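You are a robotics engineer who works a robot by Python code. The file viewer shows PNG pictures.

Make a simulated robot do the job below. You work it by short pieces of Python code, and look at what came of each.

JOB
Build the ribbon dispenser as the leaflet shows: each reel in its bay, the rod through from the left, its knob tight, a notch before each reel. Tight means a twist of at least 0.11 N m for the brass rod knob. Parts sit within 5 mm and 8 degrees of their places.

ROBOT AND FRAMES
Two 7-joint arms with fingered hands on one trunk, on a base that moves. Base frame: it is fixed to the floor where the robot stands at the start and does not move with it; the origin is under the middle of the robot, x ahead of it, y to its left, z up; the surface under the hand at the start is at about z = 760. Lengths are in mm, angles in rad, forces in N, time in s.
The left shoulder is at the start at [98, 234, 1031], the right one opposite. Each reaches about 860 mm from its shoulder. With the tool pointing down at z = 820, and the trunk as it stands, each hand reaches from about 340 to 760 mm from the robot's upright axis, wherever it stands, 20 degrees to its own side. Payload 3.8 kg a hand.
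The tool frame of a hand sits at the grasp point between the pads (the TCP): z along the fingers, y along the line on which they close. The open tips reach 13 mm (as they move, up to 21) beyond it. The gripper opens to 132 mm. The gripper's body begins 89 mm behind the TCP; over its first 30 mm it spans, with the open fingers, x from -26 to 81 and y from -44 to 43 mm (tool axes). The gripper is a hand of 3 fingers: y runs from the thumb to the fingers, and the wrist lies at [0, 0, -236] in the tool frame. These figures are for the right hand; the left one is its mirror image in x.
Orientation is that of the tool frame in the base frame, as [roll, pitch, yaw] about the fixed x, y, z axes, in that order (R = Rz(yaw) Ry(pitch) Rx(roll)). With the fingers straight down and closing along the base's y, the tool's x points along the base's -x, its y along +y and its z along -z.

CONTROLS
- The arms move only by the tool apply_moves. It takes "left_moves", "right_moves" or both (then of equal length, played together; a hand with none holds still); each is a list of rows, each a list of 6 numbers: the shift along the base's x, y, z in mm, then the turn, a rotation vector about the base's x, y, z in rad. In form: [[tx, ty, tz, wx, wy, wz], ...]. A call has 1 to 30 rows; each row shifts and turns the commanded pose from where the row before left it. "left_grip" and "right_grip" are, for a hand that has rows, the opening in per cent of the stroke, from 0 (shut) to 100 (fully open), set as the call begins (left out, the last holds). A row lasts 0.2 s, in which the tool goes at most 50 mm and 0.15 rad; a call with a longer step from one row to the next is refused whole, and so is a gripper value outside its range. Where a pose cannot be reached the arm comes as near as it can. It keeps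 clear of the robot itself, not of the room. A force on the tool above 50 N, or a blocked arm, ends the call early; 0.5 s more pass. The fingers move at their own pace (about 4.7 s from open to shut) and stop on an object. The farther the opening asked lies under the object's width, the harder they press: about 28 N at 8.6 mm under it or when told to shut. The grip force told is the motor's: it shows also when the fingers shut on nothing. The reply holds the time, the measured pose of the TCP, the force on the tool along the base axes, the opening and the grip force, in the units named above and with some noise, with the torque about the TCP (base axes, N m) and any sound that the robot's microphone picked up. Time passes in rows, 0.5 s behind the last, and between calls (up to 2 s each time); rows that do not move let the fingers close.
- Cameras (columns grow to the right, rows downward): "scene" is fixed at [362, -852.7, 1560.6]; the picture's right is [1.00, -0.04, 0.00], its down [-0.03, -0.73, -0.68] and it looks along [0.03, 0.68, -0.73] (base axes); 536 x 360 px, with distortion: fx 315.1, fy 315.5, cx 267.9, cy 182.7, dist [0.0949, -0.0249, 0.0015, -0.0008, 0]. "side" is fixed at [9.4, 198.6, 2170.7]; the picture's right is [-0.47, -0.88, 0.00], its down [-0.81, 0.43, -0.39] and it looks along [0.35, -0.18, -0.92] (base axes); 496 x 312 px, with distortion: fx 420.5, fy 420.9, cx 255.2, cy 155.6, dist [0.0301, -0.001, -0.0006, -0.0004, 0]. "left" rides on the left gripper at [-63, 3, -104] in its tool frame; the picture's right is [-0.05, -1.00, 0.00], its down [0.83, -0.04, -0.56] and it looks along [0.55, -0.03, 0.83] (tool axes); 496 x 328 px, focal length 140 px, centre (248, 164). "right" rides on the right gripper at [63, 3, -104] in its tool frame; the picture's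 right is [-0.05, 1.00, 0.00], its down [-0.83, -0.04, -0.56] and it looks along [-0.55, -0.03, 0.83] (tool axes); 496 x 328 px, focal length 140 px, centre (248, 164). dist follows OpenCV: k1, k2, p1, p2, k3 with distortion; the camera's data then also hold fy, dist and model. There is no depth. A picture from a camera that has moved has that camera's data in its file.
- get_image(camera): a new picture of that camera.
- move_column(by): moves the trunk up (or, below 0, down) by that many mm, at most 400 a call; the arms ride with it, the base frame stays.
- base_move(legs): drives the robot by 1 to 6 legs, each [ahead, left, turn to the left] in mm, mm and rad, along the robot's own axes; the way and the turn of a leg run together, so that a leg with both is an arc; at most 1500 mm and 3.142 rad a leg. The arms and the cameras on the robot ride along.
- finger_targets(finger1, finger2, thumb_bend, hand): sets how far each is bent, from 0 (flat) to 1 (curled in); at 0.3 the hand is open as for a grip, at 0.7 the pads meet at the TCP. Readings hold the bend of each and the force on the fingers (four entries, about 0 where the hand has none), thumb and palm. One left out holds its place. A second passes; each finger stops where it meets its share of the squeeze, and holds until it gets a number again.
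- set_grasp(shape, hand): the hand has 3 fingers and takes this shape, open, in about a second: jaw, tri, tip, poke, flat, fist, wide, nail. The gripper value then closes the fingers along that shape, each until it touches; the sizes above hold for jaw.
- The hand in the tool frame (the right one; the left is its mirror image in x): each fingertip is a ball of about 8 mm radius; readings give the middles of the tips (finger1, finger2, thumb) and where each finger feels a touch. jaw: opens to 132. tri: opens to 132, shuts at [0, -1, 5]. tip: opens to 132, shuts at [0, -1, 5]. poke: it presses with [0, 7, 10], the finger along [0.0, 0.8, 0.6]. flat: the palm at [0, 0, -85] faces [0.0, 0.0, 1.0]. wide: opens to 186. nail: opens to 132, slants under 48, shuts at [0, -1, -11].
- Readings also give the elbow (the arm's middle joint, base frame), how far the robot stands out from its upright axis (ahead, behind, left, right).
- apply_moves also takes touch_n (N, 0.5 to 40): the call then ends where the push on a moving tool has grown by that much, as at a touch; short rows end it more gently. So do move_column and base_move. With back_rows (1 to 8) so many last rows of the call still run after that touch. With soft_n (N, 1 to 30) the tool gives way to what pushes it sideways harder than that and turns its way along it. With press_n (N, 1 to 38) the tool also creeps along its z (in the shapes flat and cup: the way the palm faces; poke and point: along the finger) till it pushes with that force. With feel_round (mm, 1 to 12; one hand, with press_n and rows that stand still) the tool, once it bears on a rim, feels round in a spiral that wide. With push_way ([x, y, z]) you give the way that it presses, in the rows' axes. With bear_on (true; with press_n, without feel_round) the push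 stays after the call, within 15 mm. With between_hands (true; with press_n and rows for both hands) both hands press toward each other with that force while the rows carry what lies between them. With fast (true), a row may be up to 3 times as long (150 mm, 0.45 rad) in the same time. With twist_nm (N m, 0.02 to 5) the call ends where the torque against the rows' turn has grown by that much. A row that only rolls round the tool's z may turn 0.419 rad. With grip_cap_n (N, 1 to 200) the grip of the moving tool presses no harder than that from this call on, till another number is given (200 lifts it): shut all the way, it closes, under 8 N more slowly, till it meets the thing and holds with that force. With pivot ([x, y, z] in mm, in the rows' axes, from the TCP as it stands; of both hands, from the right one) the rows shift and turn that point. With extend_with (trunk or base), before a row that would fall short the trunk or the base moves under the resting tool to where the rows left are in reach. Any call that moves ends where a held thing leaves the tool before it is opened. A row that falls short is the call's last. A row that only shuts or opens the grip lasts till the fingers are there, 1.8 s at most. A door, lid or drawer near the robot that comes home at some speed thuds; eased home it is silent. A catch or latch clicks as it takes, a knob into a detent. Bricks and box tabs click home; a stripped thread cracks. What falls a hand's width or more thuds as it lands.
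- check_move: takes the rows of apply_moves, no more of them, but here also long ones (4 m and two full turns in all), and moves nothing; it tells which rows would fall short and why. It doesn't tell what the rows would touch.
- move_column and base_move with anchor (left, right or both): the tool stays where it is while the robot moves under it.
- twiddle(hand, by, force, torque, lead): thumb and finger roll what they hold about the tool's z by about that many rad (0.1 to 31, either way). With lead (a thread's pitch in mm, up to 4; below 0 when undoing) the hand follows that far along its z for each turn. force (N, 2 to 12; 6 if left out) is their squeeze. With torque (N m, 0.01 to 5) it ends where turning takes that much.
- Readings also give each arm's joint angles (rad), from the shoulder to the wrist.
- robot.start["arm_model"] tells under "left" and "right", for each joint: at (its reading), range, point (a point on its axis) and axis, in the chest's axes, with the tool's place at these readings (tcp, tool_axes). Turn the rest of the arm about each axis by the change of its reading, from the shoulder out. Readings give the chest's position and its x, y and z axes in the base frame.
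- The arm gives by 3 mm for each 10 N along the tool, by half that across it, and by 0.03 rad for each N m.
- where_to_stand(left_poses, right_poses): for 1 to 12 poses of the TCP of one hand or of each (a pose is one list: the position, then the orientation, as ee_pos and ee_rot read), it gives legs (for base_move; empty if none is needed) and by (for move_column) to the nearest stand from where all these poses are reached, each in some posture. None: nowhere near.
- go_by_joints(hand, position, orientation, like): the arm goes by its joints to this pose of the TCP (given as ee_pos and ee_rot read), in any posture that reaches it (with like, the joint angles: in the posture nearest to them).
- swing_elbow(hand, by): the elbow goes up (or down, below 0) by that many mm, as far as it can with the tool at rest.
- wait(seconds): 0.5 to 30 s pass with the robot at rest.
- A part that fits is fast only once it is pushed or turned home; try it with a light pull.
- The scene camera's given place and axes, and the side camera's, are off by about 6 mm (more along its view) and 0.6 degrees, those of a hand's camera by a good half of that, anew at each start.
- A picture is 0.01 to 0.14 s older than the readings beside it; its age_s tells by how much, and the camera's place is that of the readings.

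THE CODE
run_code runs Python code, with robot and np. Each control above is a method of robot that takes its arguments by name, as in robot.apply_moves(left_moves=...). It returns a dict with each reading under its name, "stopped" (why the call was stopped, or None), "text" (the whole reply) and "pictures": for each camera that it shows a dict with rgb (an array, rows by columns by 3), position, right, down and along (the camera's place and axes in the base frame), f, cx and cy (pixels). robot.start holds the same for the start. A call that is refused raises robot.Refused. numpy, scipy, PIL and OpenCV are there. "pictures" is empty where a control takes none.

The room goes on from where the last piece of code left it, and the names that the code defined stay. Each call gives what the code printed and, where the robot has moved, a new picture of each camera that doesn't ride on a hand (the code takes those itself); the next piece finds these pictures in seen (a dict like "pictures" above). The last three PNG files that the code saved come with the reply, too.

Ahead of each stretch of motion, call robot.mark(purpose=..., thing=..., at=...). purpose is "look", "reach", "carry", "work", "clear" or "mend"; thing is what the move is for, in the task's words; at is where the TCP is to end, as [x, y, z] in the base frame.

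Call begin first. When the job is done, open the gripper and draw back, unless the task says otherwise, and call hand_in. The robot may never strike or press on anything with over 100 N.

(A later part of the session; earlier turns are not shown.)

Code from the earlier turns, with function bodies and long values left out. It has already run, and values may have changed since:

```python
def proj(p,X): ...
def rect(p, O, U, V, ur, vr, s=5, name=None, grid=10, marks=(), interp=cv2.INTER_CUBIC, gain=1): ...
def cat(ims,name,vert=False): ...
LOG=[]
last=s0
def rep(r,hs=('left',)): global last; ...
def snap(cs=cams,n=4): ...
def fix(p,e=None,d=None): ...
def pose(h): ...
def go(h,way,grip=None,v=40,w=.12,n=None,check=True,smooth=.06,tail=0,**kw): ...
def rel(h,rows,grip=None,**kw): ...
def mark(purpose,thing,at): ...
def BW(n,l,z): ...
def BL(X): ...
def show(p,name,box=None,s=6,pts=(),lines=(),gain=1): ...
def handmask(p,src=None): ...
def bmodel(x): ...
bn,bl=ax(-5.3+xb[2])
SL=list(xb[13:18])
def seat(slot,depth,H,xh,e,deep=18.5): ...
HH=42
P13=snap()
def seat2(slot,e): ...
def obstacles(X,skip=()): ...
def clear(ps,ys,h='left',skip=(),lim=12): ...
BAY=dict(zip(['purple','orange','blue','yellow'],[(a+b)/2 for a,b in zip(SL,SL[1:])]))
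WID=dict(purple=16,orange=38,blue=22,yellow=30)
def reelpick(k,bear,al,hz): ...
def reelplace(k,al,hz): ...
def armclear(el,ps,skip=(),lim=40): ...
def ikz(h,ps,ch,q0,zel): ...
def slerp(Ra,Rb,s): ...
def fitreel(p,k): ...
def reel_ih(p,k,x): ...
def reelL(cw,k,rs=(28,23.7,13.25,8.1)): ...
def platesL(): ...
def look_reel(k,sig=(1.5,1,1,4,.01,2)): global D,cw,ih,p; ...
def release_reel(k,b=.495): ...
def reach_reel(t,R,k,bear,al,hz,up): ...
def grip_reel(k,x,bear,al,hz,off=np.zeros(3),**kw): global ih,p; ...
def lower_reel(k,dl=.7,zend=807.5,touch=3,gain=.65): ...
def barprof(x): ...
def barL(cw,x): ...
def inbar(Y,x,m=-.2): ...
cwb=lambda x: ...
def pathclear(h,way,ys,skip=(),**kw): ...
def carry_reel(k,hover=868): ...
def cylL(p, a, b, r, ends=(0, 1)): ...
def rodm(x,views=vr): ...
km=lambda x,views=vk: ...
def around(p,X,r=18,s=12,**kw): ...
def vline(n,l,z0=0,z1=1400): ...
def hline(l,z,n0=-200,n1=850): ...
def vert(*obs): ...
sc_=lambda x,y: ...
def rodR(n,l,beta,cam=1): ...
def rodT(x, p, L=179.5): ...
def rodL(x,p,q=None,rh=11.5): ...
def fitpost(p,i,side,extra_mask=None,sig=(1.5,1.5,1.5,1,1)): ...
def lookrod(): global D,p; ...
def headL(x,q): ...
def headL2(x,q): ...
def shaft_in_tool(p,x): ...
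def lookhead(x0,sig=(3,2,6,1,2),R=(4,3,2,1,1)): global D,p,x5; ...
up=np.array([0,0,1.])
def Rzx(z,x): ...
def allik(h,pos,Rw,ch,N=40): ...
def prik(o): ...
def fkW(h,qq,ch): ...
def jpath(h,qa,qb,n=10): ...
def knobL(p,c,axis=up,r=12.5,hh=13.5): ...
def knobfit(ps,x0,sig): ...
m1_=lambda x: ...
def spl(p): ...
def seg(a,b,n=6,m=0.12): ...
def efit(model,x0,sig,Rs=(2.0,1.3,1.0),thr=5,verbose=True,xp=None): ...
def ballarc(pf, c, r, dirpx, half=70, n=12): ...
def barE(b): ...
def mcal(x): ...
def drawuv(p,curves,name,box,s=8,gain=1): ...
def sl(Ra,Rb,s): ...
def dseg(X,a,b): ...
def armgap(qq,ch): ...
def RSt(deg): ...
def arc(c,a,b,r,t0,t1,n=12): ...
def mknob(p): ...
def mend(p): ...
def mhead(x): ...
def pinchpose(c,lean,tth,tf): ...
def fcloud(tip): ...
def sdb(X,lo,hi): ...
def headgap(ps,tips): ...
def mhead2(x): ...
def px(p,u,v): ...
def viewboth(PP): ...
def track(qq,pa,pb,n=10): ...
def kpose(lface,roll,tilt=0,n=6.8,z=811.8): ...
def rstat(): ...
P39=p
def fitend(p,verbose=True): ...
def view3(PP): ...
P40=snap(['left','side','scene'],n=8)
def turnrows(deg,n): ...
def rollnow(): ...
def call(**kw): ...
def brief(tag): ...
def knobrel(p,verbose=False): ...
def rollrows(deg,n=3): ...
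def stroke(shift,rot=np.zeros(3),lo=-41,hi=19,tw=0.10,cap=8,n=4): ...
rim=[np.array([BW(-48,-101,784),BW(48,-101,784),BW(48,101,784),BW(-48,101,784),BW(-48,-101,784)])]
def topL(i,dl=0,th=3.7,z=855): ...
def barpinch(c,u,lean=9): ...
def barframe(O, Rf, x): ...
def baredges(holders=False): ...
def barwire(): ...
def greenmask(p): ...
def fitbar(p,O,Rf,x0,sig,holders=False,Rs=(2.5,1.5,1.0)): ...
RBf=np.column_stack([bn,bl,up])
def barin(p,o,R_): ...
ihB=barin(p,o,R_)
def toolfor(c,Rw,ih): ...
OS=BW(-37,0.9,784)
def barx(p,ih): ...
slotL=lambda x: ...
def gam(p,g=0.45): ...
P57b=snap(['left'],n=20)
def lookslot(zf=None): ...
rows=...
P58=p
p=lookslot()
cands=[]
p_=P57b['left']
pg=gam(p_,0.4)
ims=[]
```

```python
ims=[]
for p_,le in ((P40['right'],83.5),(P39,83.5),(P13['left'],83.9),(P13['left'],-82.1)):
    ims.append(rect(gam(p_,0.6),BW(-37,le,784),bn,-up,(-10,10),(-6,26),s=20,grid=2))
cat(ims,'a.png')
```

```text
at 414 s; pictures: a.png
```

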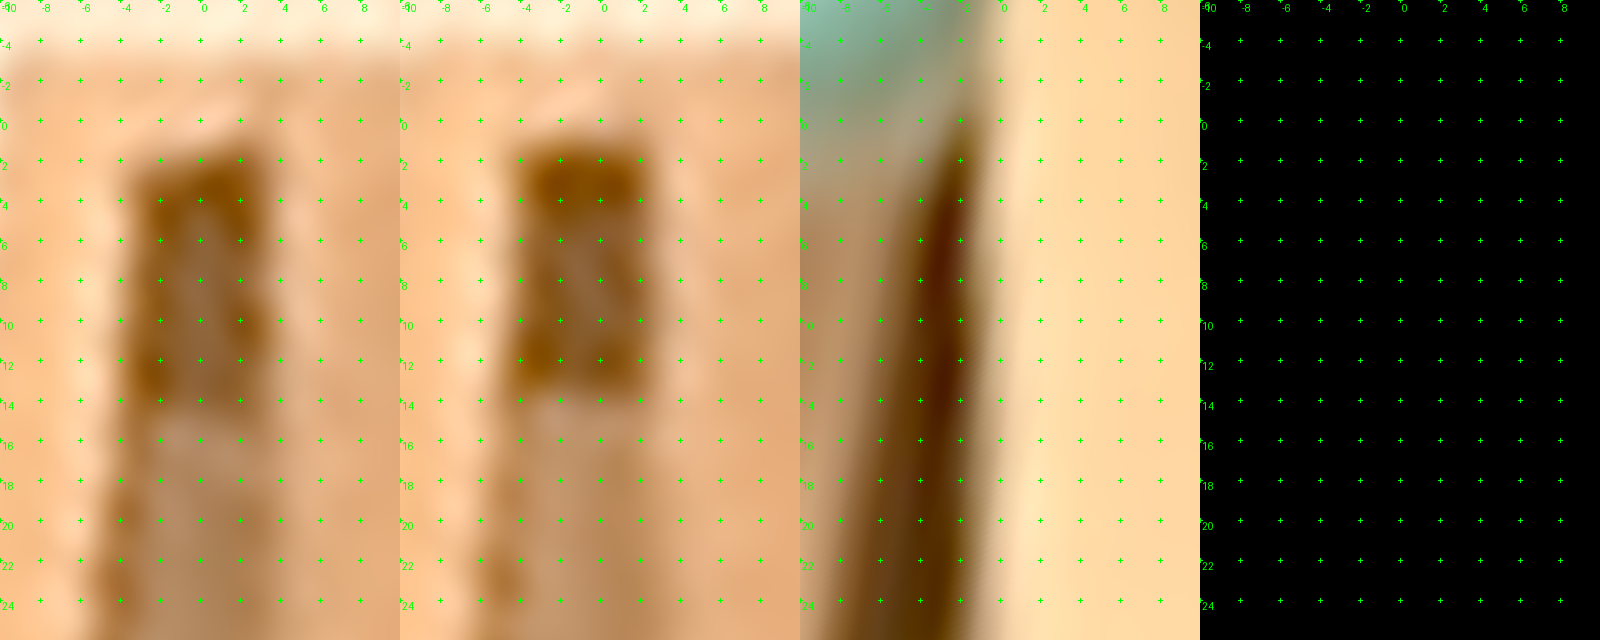

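```python
for L_ in LOG:
    if 22<L_['time']<28 or 41<L_['time']<45: print(L_['time'],L_['left_ee_pos'][2],L_['left_wrist_force'],L_['stopped'])
print(set(k for L_ in LOG for k in L_ if 'sound' in k or 'hear' in k or 'mic' in k))
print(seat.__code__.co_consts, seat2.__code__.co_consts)
print(BAY,WID,HH)
p=P57b['left']; pf=fix(p)
def rounded(i,dl,top,hw=28.5,rc=10,th=3.5,lean=0):
    out=[]
    for s in (-1,1):
        pts=[(-hw,790)]+[(-hw+rc-rc*np.cos(t),top-rc+rc*np.sin(t)) for t in np.linspace(0,np.pi/2,8)]+[(hw-rc+rc*np.sin(t),top-rc+rc*np.cos(t)) for t in np.linspace(0,np.pi/2,8)]+[(hw,790)]
        out.append(np.array([BW(6.1+n_,SL[i]+dl+s*th+lean*(z_-776),z_) for n_,z_ in pts]))
    return out
Ls=rounded(0,0,855.3)+rounded(4,0,855.3)+sum([rounded(i,0,835,th=3.4,rc=10) for i in (1,2,3)],[])
drawuv(p,[proj(pf,L_) for L_ in Ls]+[proj(pf,seg(rim[0][i],rim[0][i+1],20,0)) for i in range(4)],'a.png',(60,0,400,180),5,1.3)
rect(p,BW(0,0,836),-bl,-bn,(-110,110),(-50,45),s=7,name='b.png',grid=10,gain=1.2)
```

```text
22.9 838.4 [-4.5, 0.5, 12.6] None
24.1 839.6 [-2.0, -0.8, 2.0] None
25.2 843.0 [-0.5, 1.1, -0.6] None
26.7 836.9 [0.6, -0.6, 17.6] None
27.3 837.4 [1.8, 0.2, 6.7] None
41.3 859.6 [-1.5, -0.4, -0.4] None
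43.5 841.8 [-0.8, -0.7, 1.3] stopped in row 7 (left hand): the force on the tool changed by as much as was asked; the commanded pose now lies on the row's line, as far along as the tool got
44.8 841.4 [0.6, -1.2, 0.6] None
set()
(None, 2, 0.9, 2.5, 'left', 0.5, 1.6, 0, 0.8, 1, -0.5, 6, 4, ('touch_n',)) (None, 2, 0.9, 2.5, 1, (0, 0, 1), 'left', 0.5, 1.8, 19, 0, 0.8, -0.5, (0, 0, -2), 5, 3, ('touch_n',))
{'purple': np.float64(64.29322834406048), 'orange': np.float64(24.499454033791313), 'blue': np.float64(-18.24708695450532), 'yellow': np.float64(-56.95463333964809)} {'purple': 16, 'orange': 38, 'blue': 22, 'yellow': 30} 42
at 414 s; pictures: a.png, b.png
```

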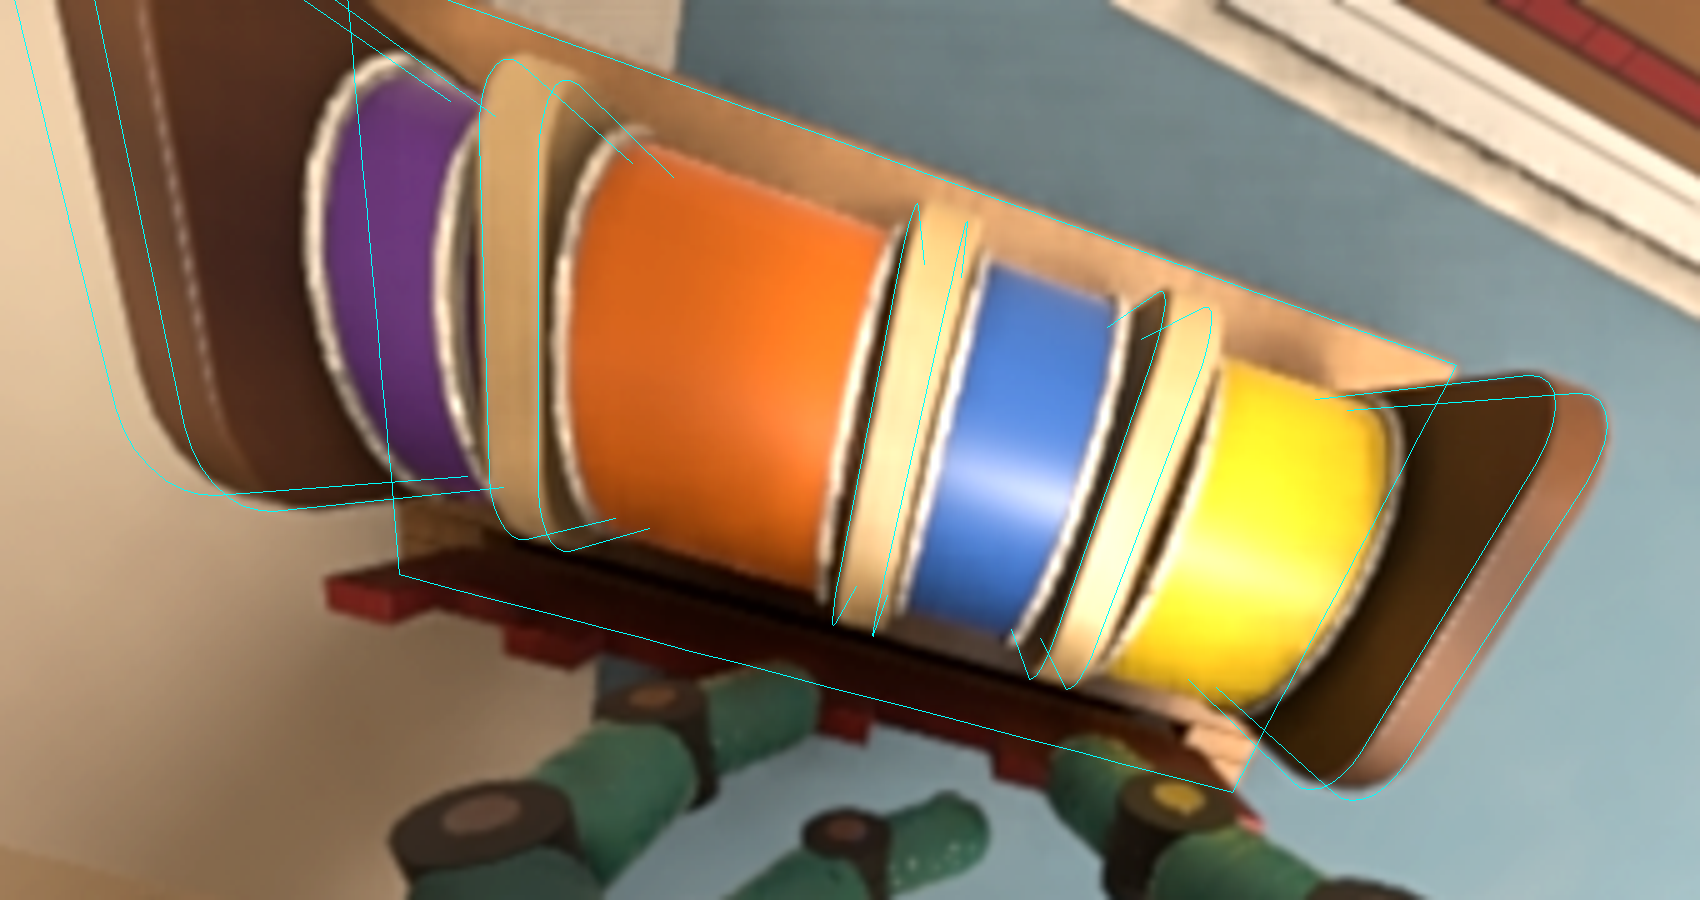

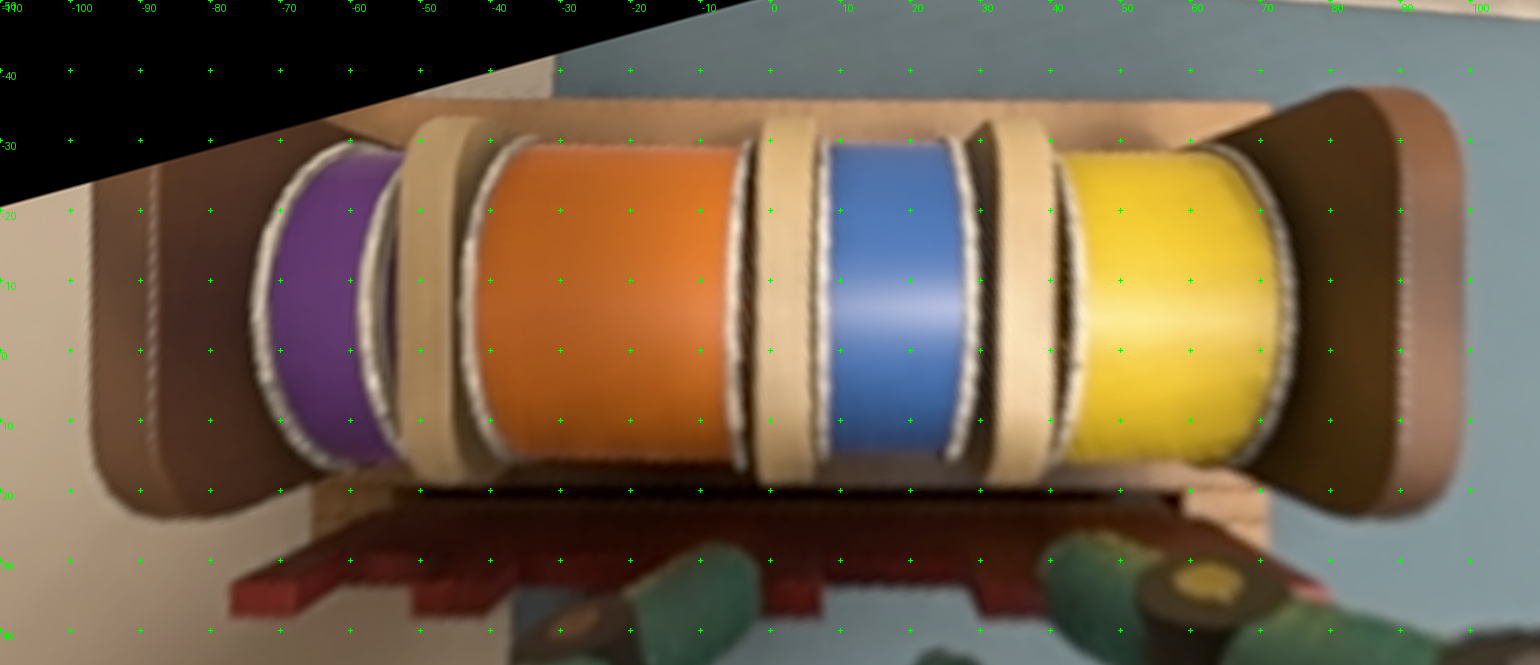

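```python
pL,RL=pose('left')
way=[(pL+22*up-1*bn,RL),(pL+70*up-25*bn,RL),(pL+140*up-75*bn+15*bl,RL)]
mark('clear','red bar',way[-1][0])
r=robot.finger_targets(finger1=0.51,finger2=0.55,thumb_bend=0.55,hand='left'); rep(r,('left',))
assert last['left_finger forces'][0]<1.5
r=go('left',way,grip=60,n=9,smooth=0.03)
P60=snap(n=10)
show(P60['left'],'a.png',None,3,gain=1.2)
cat([around(P60['scene'],BW(0,-10,812),r=26,s=15),around(P60['side'],BW(6,0,812),r=44,s=9)],'c.png')
```

```text
t 415.6 stopped: None
   left_mean force : [-0.25, 0.16, 0.74]
   left_touch : [None, None, [5.2, -33.2, 13.5]]
   right_mean force : [-0.17, -0.03, -0.04]
   stops so far : 1
   left NL [500.7 309.9 810.2] xyz [545.8, 221.1, 810.2] rot [3.139, 0.093, -3.021] F [-0.2, -0.5, 0.8] M [-0.05, 0.01, 0.05] w 56.1 g 0.4
     tips [[-12.1, 38.8, 4.2], [11.4, 14.5, 4.2], [-0.8, -31.2, 2.5]] ff [0.0, 0.1, 0.0, 0.0, 1.1, 0.0] bend [0.51, 0.67, 0.56] q [1.819, 2.007, -1.447, 2.114, -1.456, 1.236, -0.768] elbow [ 211.5  414.5 1121. ]
t 417.8 stopped: None
   left joints allow a turn about the tool's z of : [2.094, -4.014]
   stops so far : 1
   left NL [425.  321.2 951.7] xyz [473.0, 245.0, 951.7] rot [3.138, 0.094, -3.022] F [-0.3, -0.6, 0.2] M [0.0, -0.01, 0.01] w 79.9 g 0.1
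     tips [[-12.3, 47.0, 5.2], [11.7, 47.8, 5.0], [0.2, -48.8, 3.9]] ff [0.0, 0.1, 0.0, 0.0, 0.0, 0.0] bend [0.46, 0.46, 0.46] q [2.016, 2.274, -1.196, 2.18, -1.187, 1.635, -0.881] elbow [ 125.7  404.9 1134.7]
at 418 s; pictures: scene, side, a.png, c.png
```

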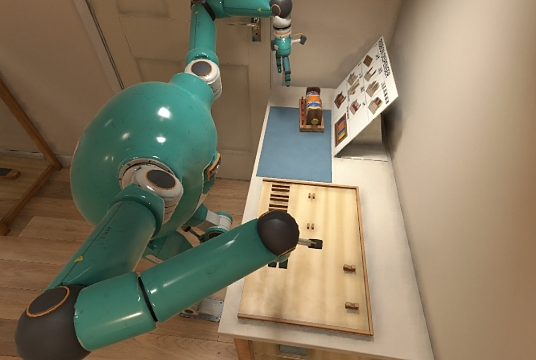

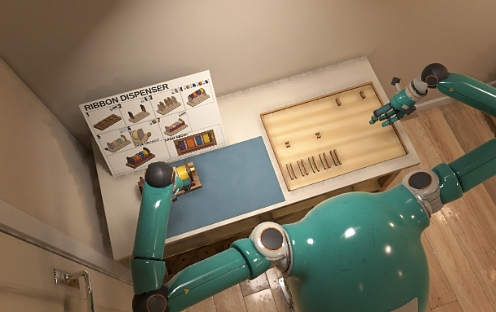

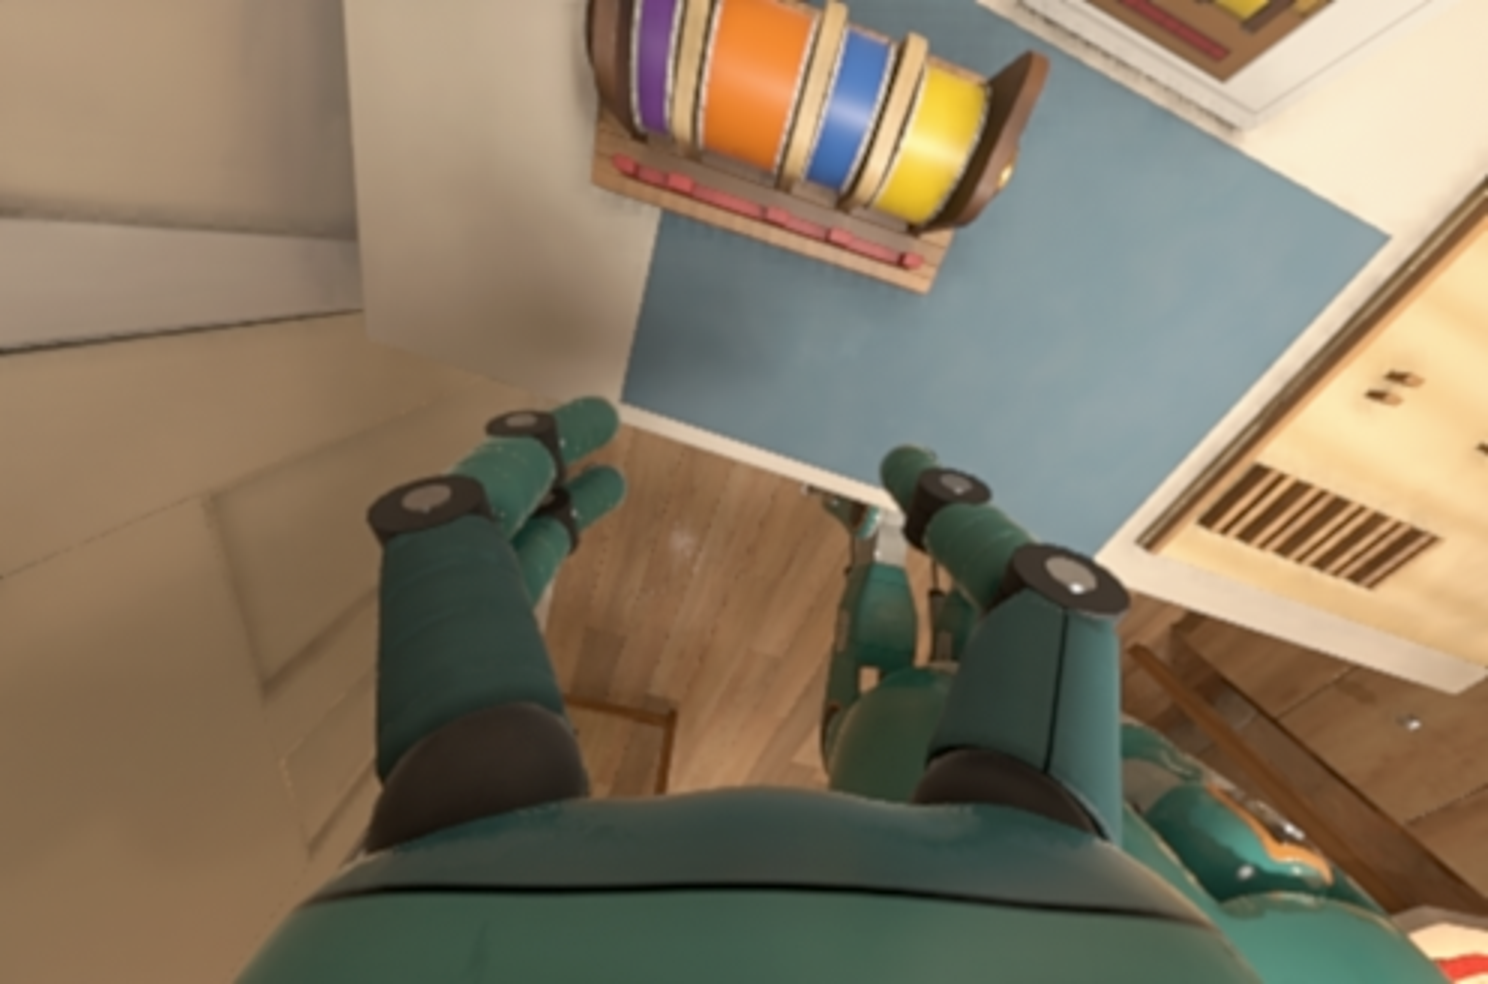

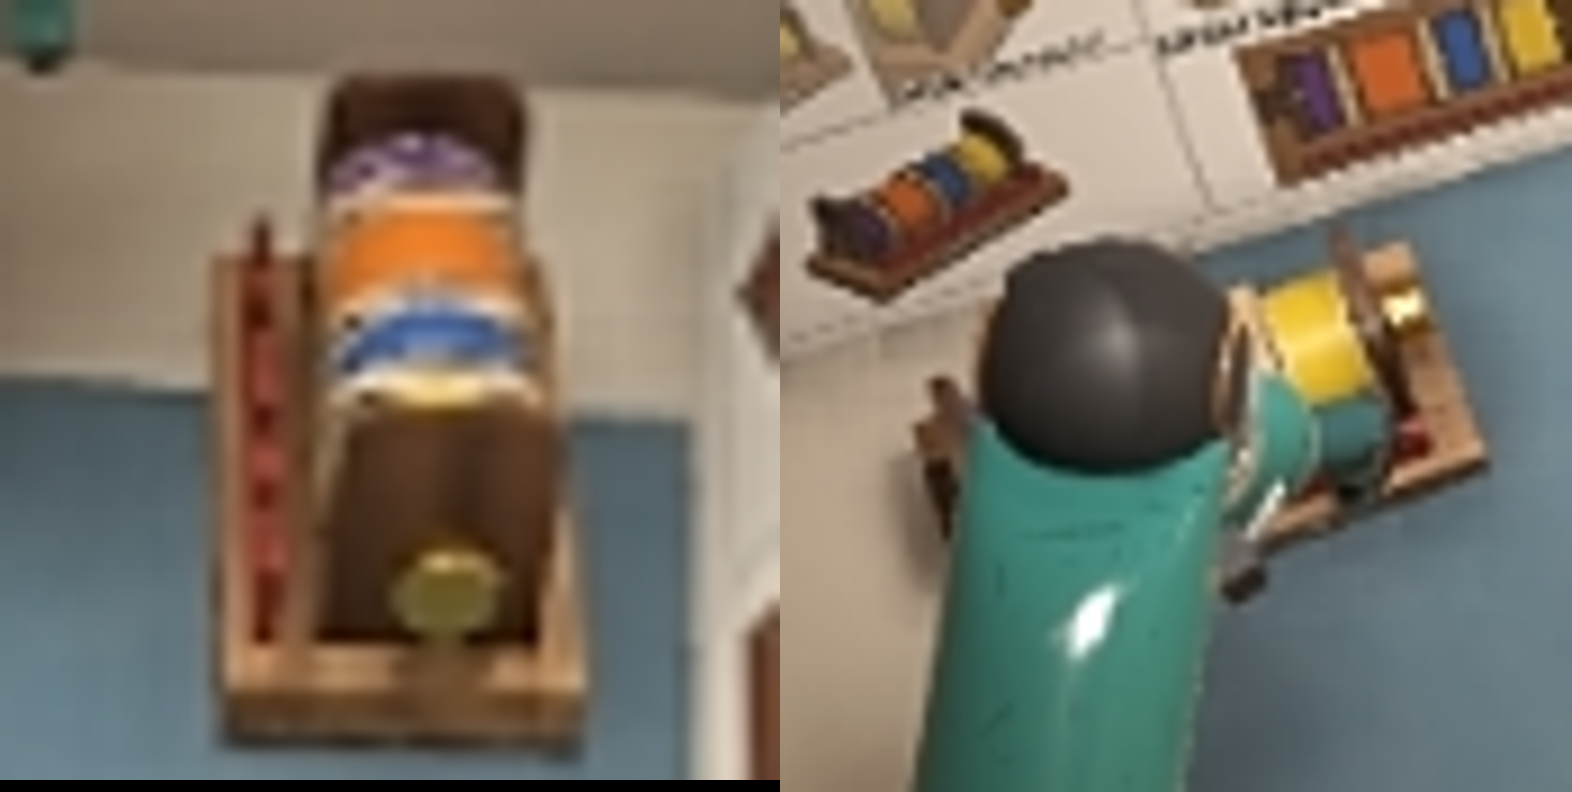

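```python
p=P60['left']; pf=fix(p)
o,R_=barframe(OS,RBf,[0.3,-0.7,-13.2,-0.24,0,0])
Ls=rounded(0,0,855.3)+rounded(4,0,855.3)+sum([rounded(i,0,835,th=3.4,rc=10) for i in (1,2,3)],[])
a=drawuv(p,[proj(pf,o+L_@R_.T) for L_ in barwire()]+[proj(pf,L_) for L_ in Ls],None,(185,0,360,105),8,1.2)
b=rect(p,BW(0,0,806),-bl,-bn,(-112,112),(-30,58),s=6.25,grid=1000,gain=1.2)
cat([a,b],'a.png',vert=True)
```

```text
at 418 s; pictures: a.png
```

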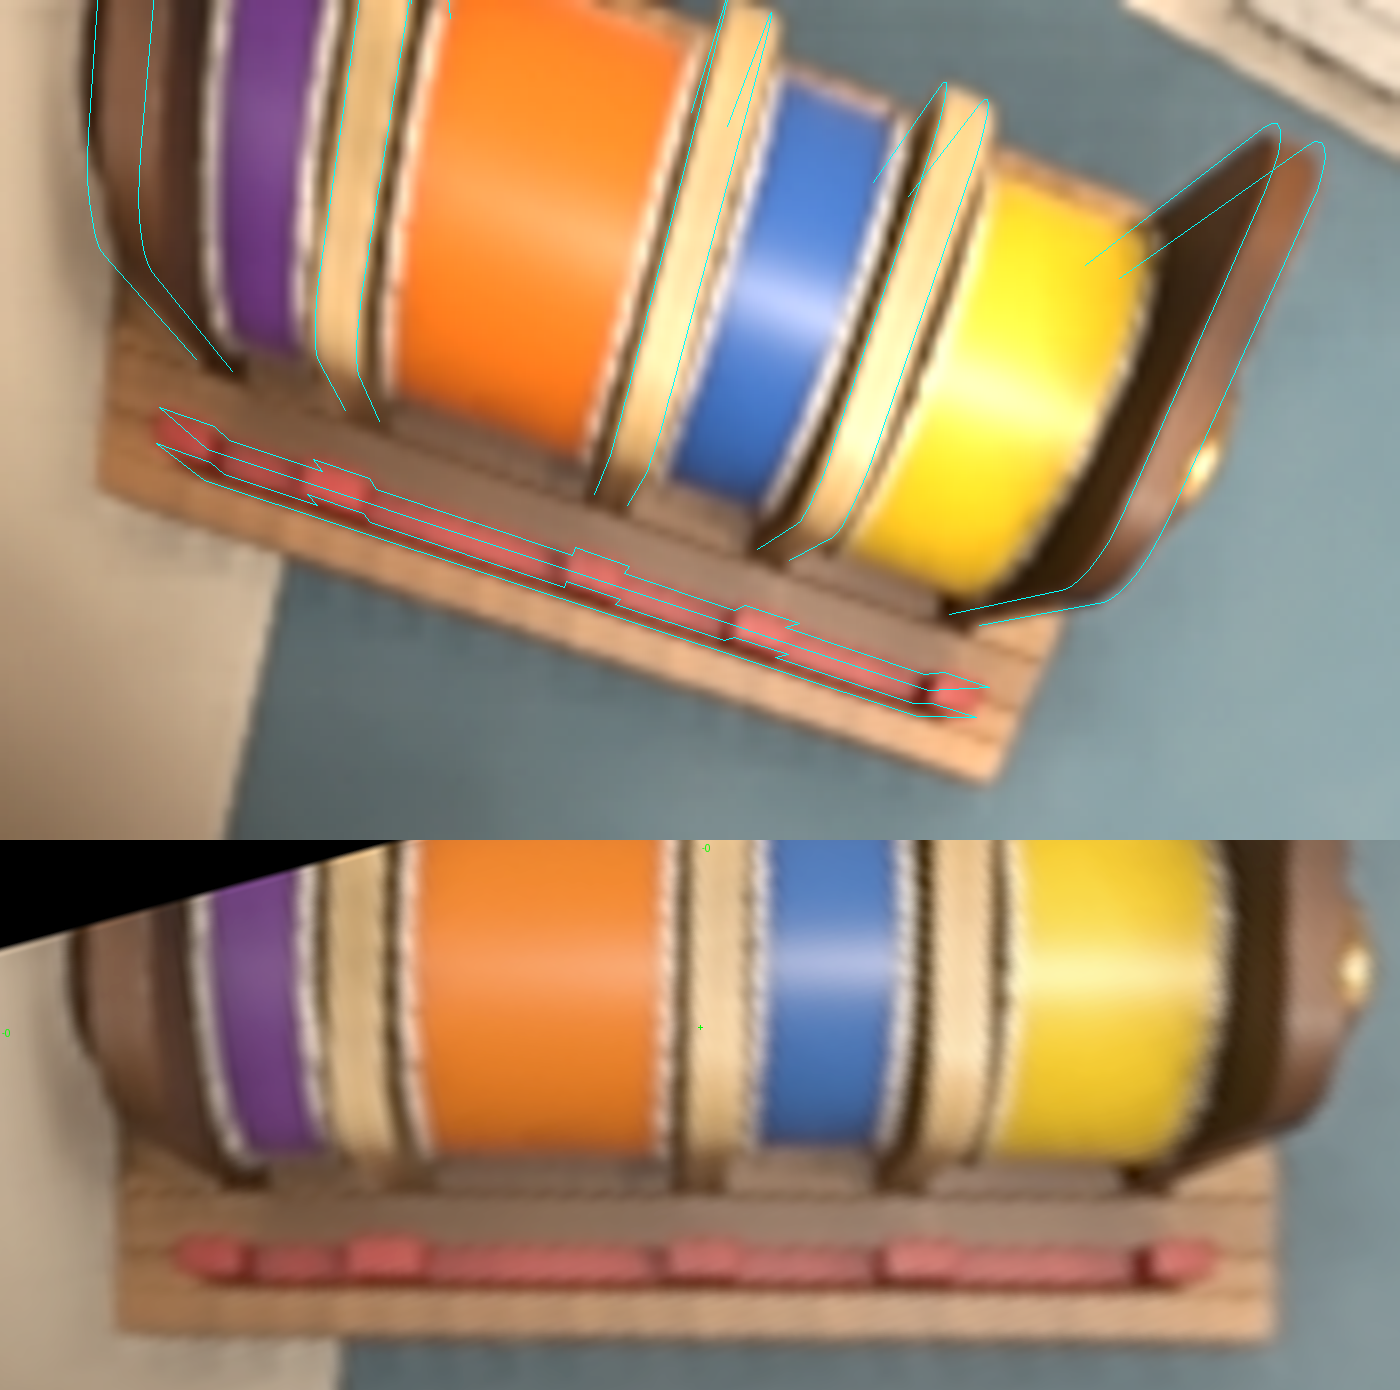

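Request:
hand_in()

```text
Handed in.
```

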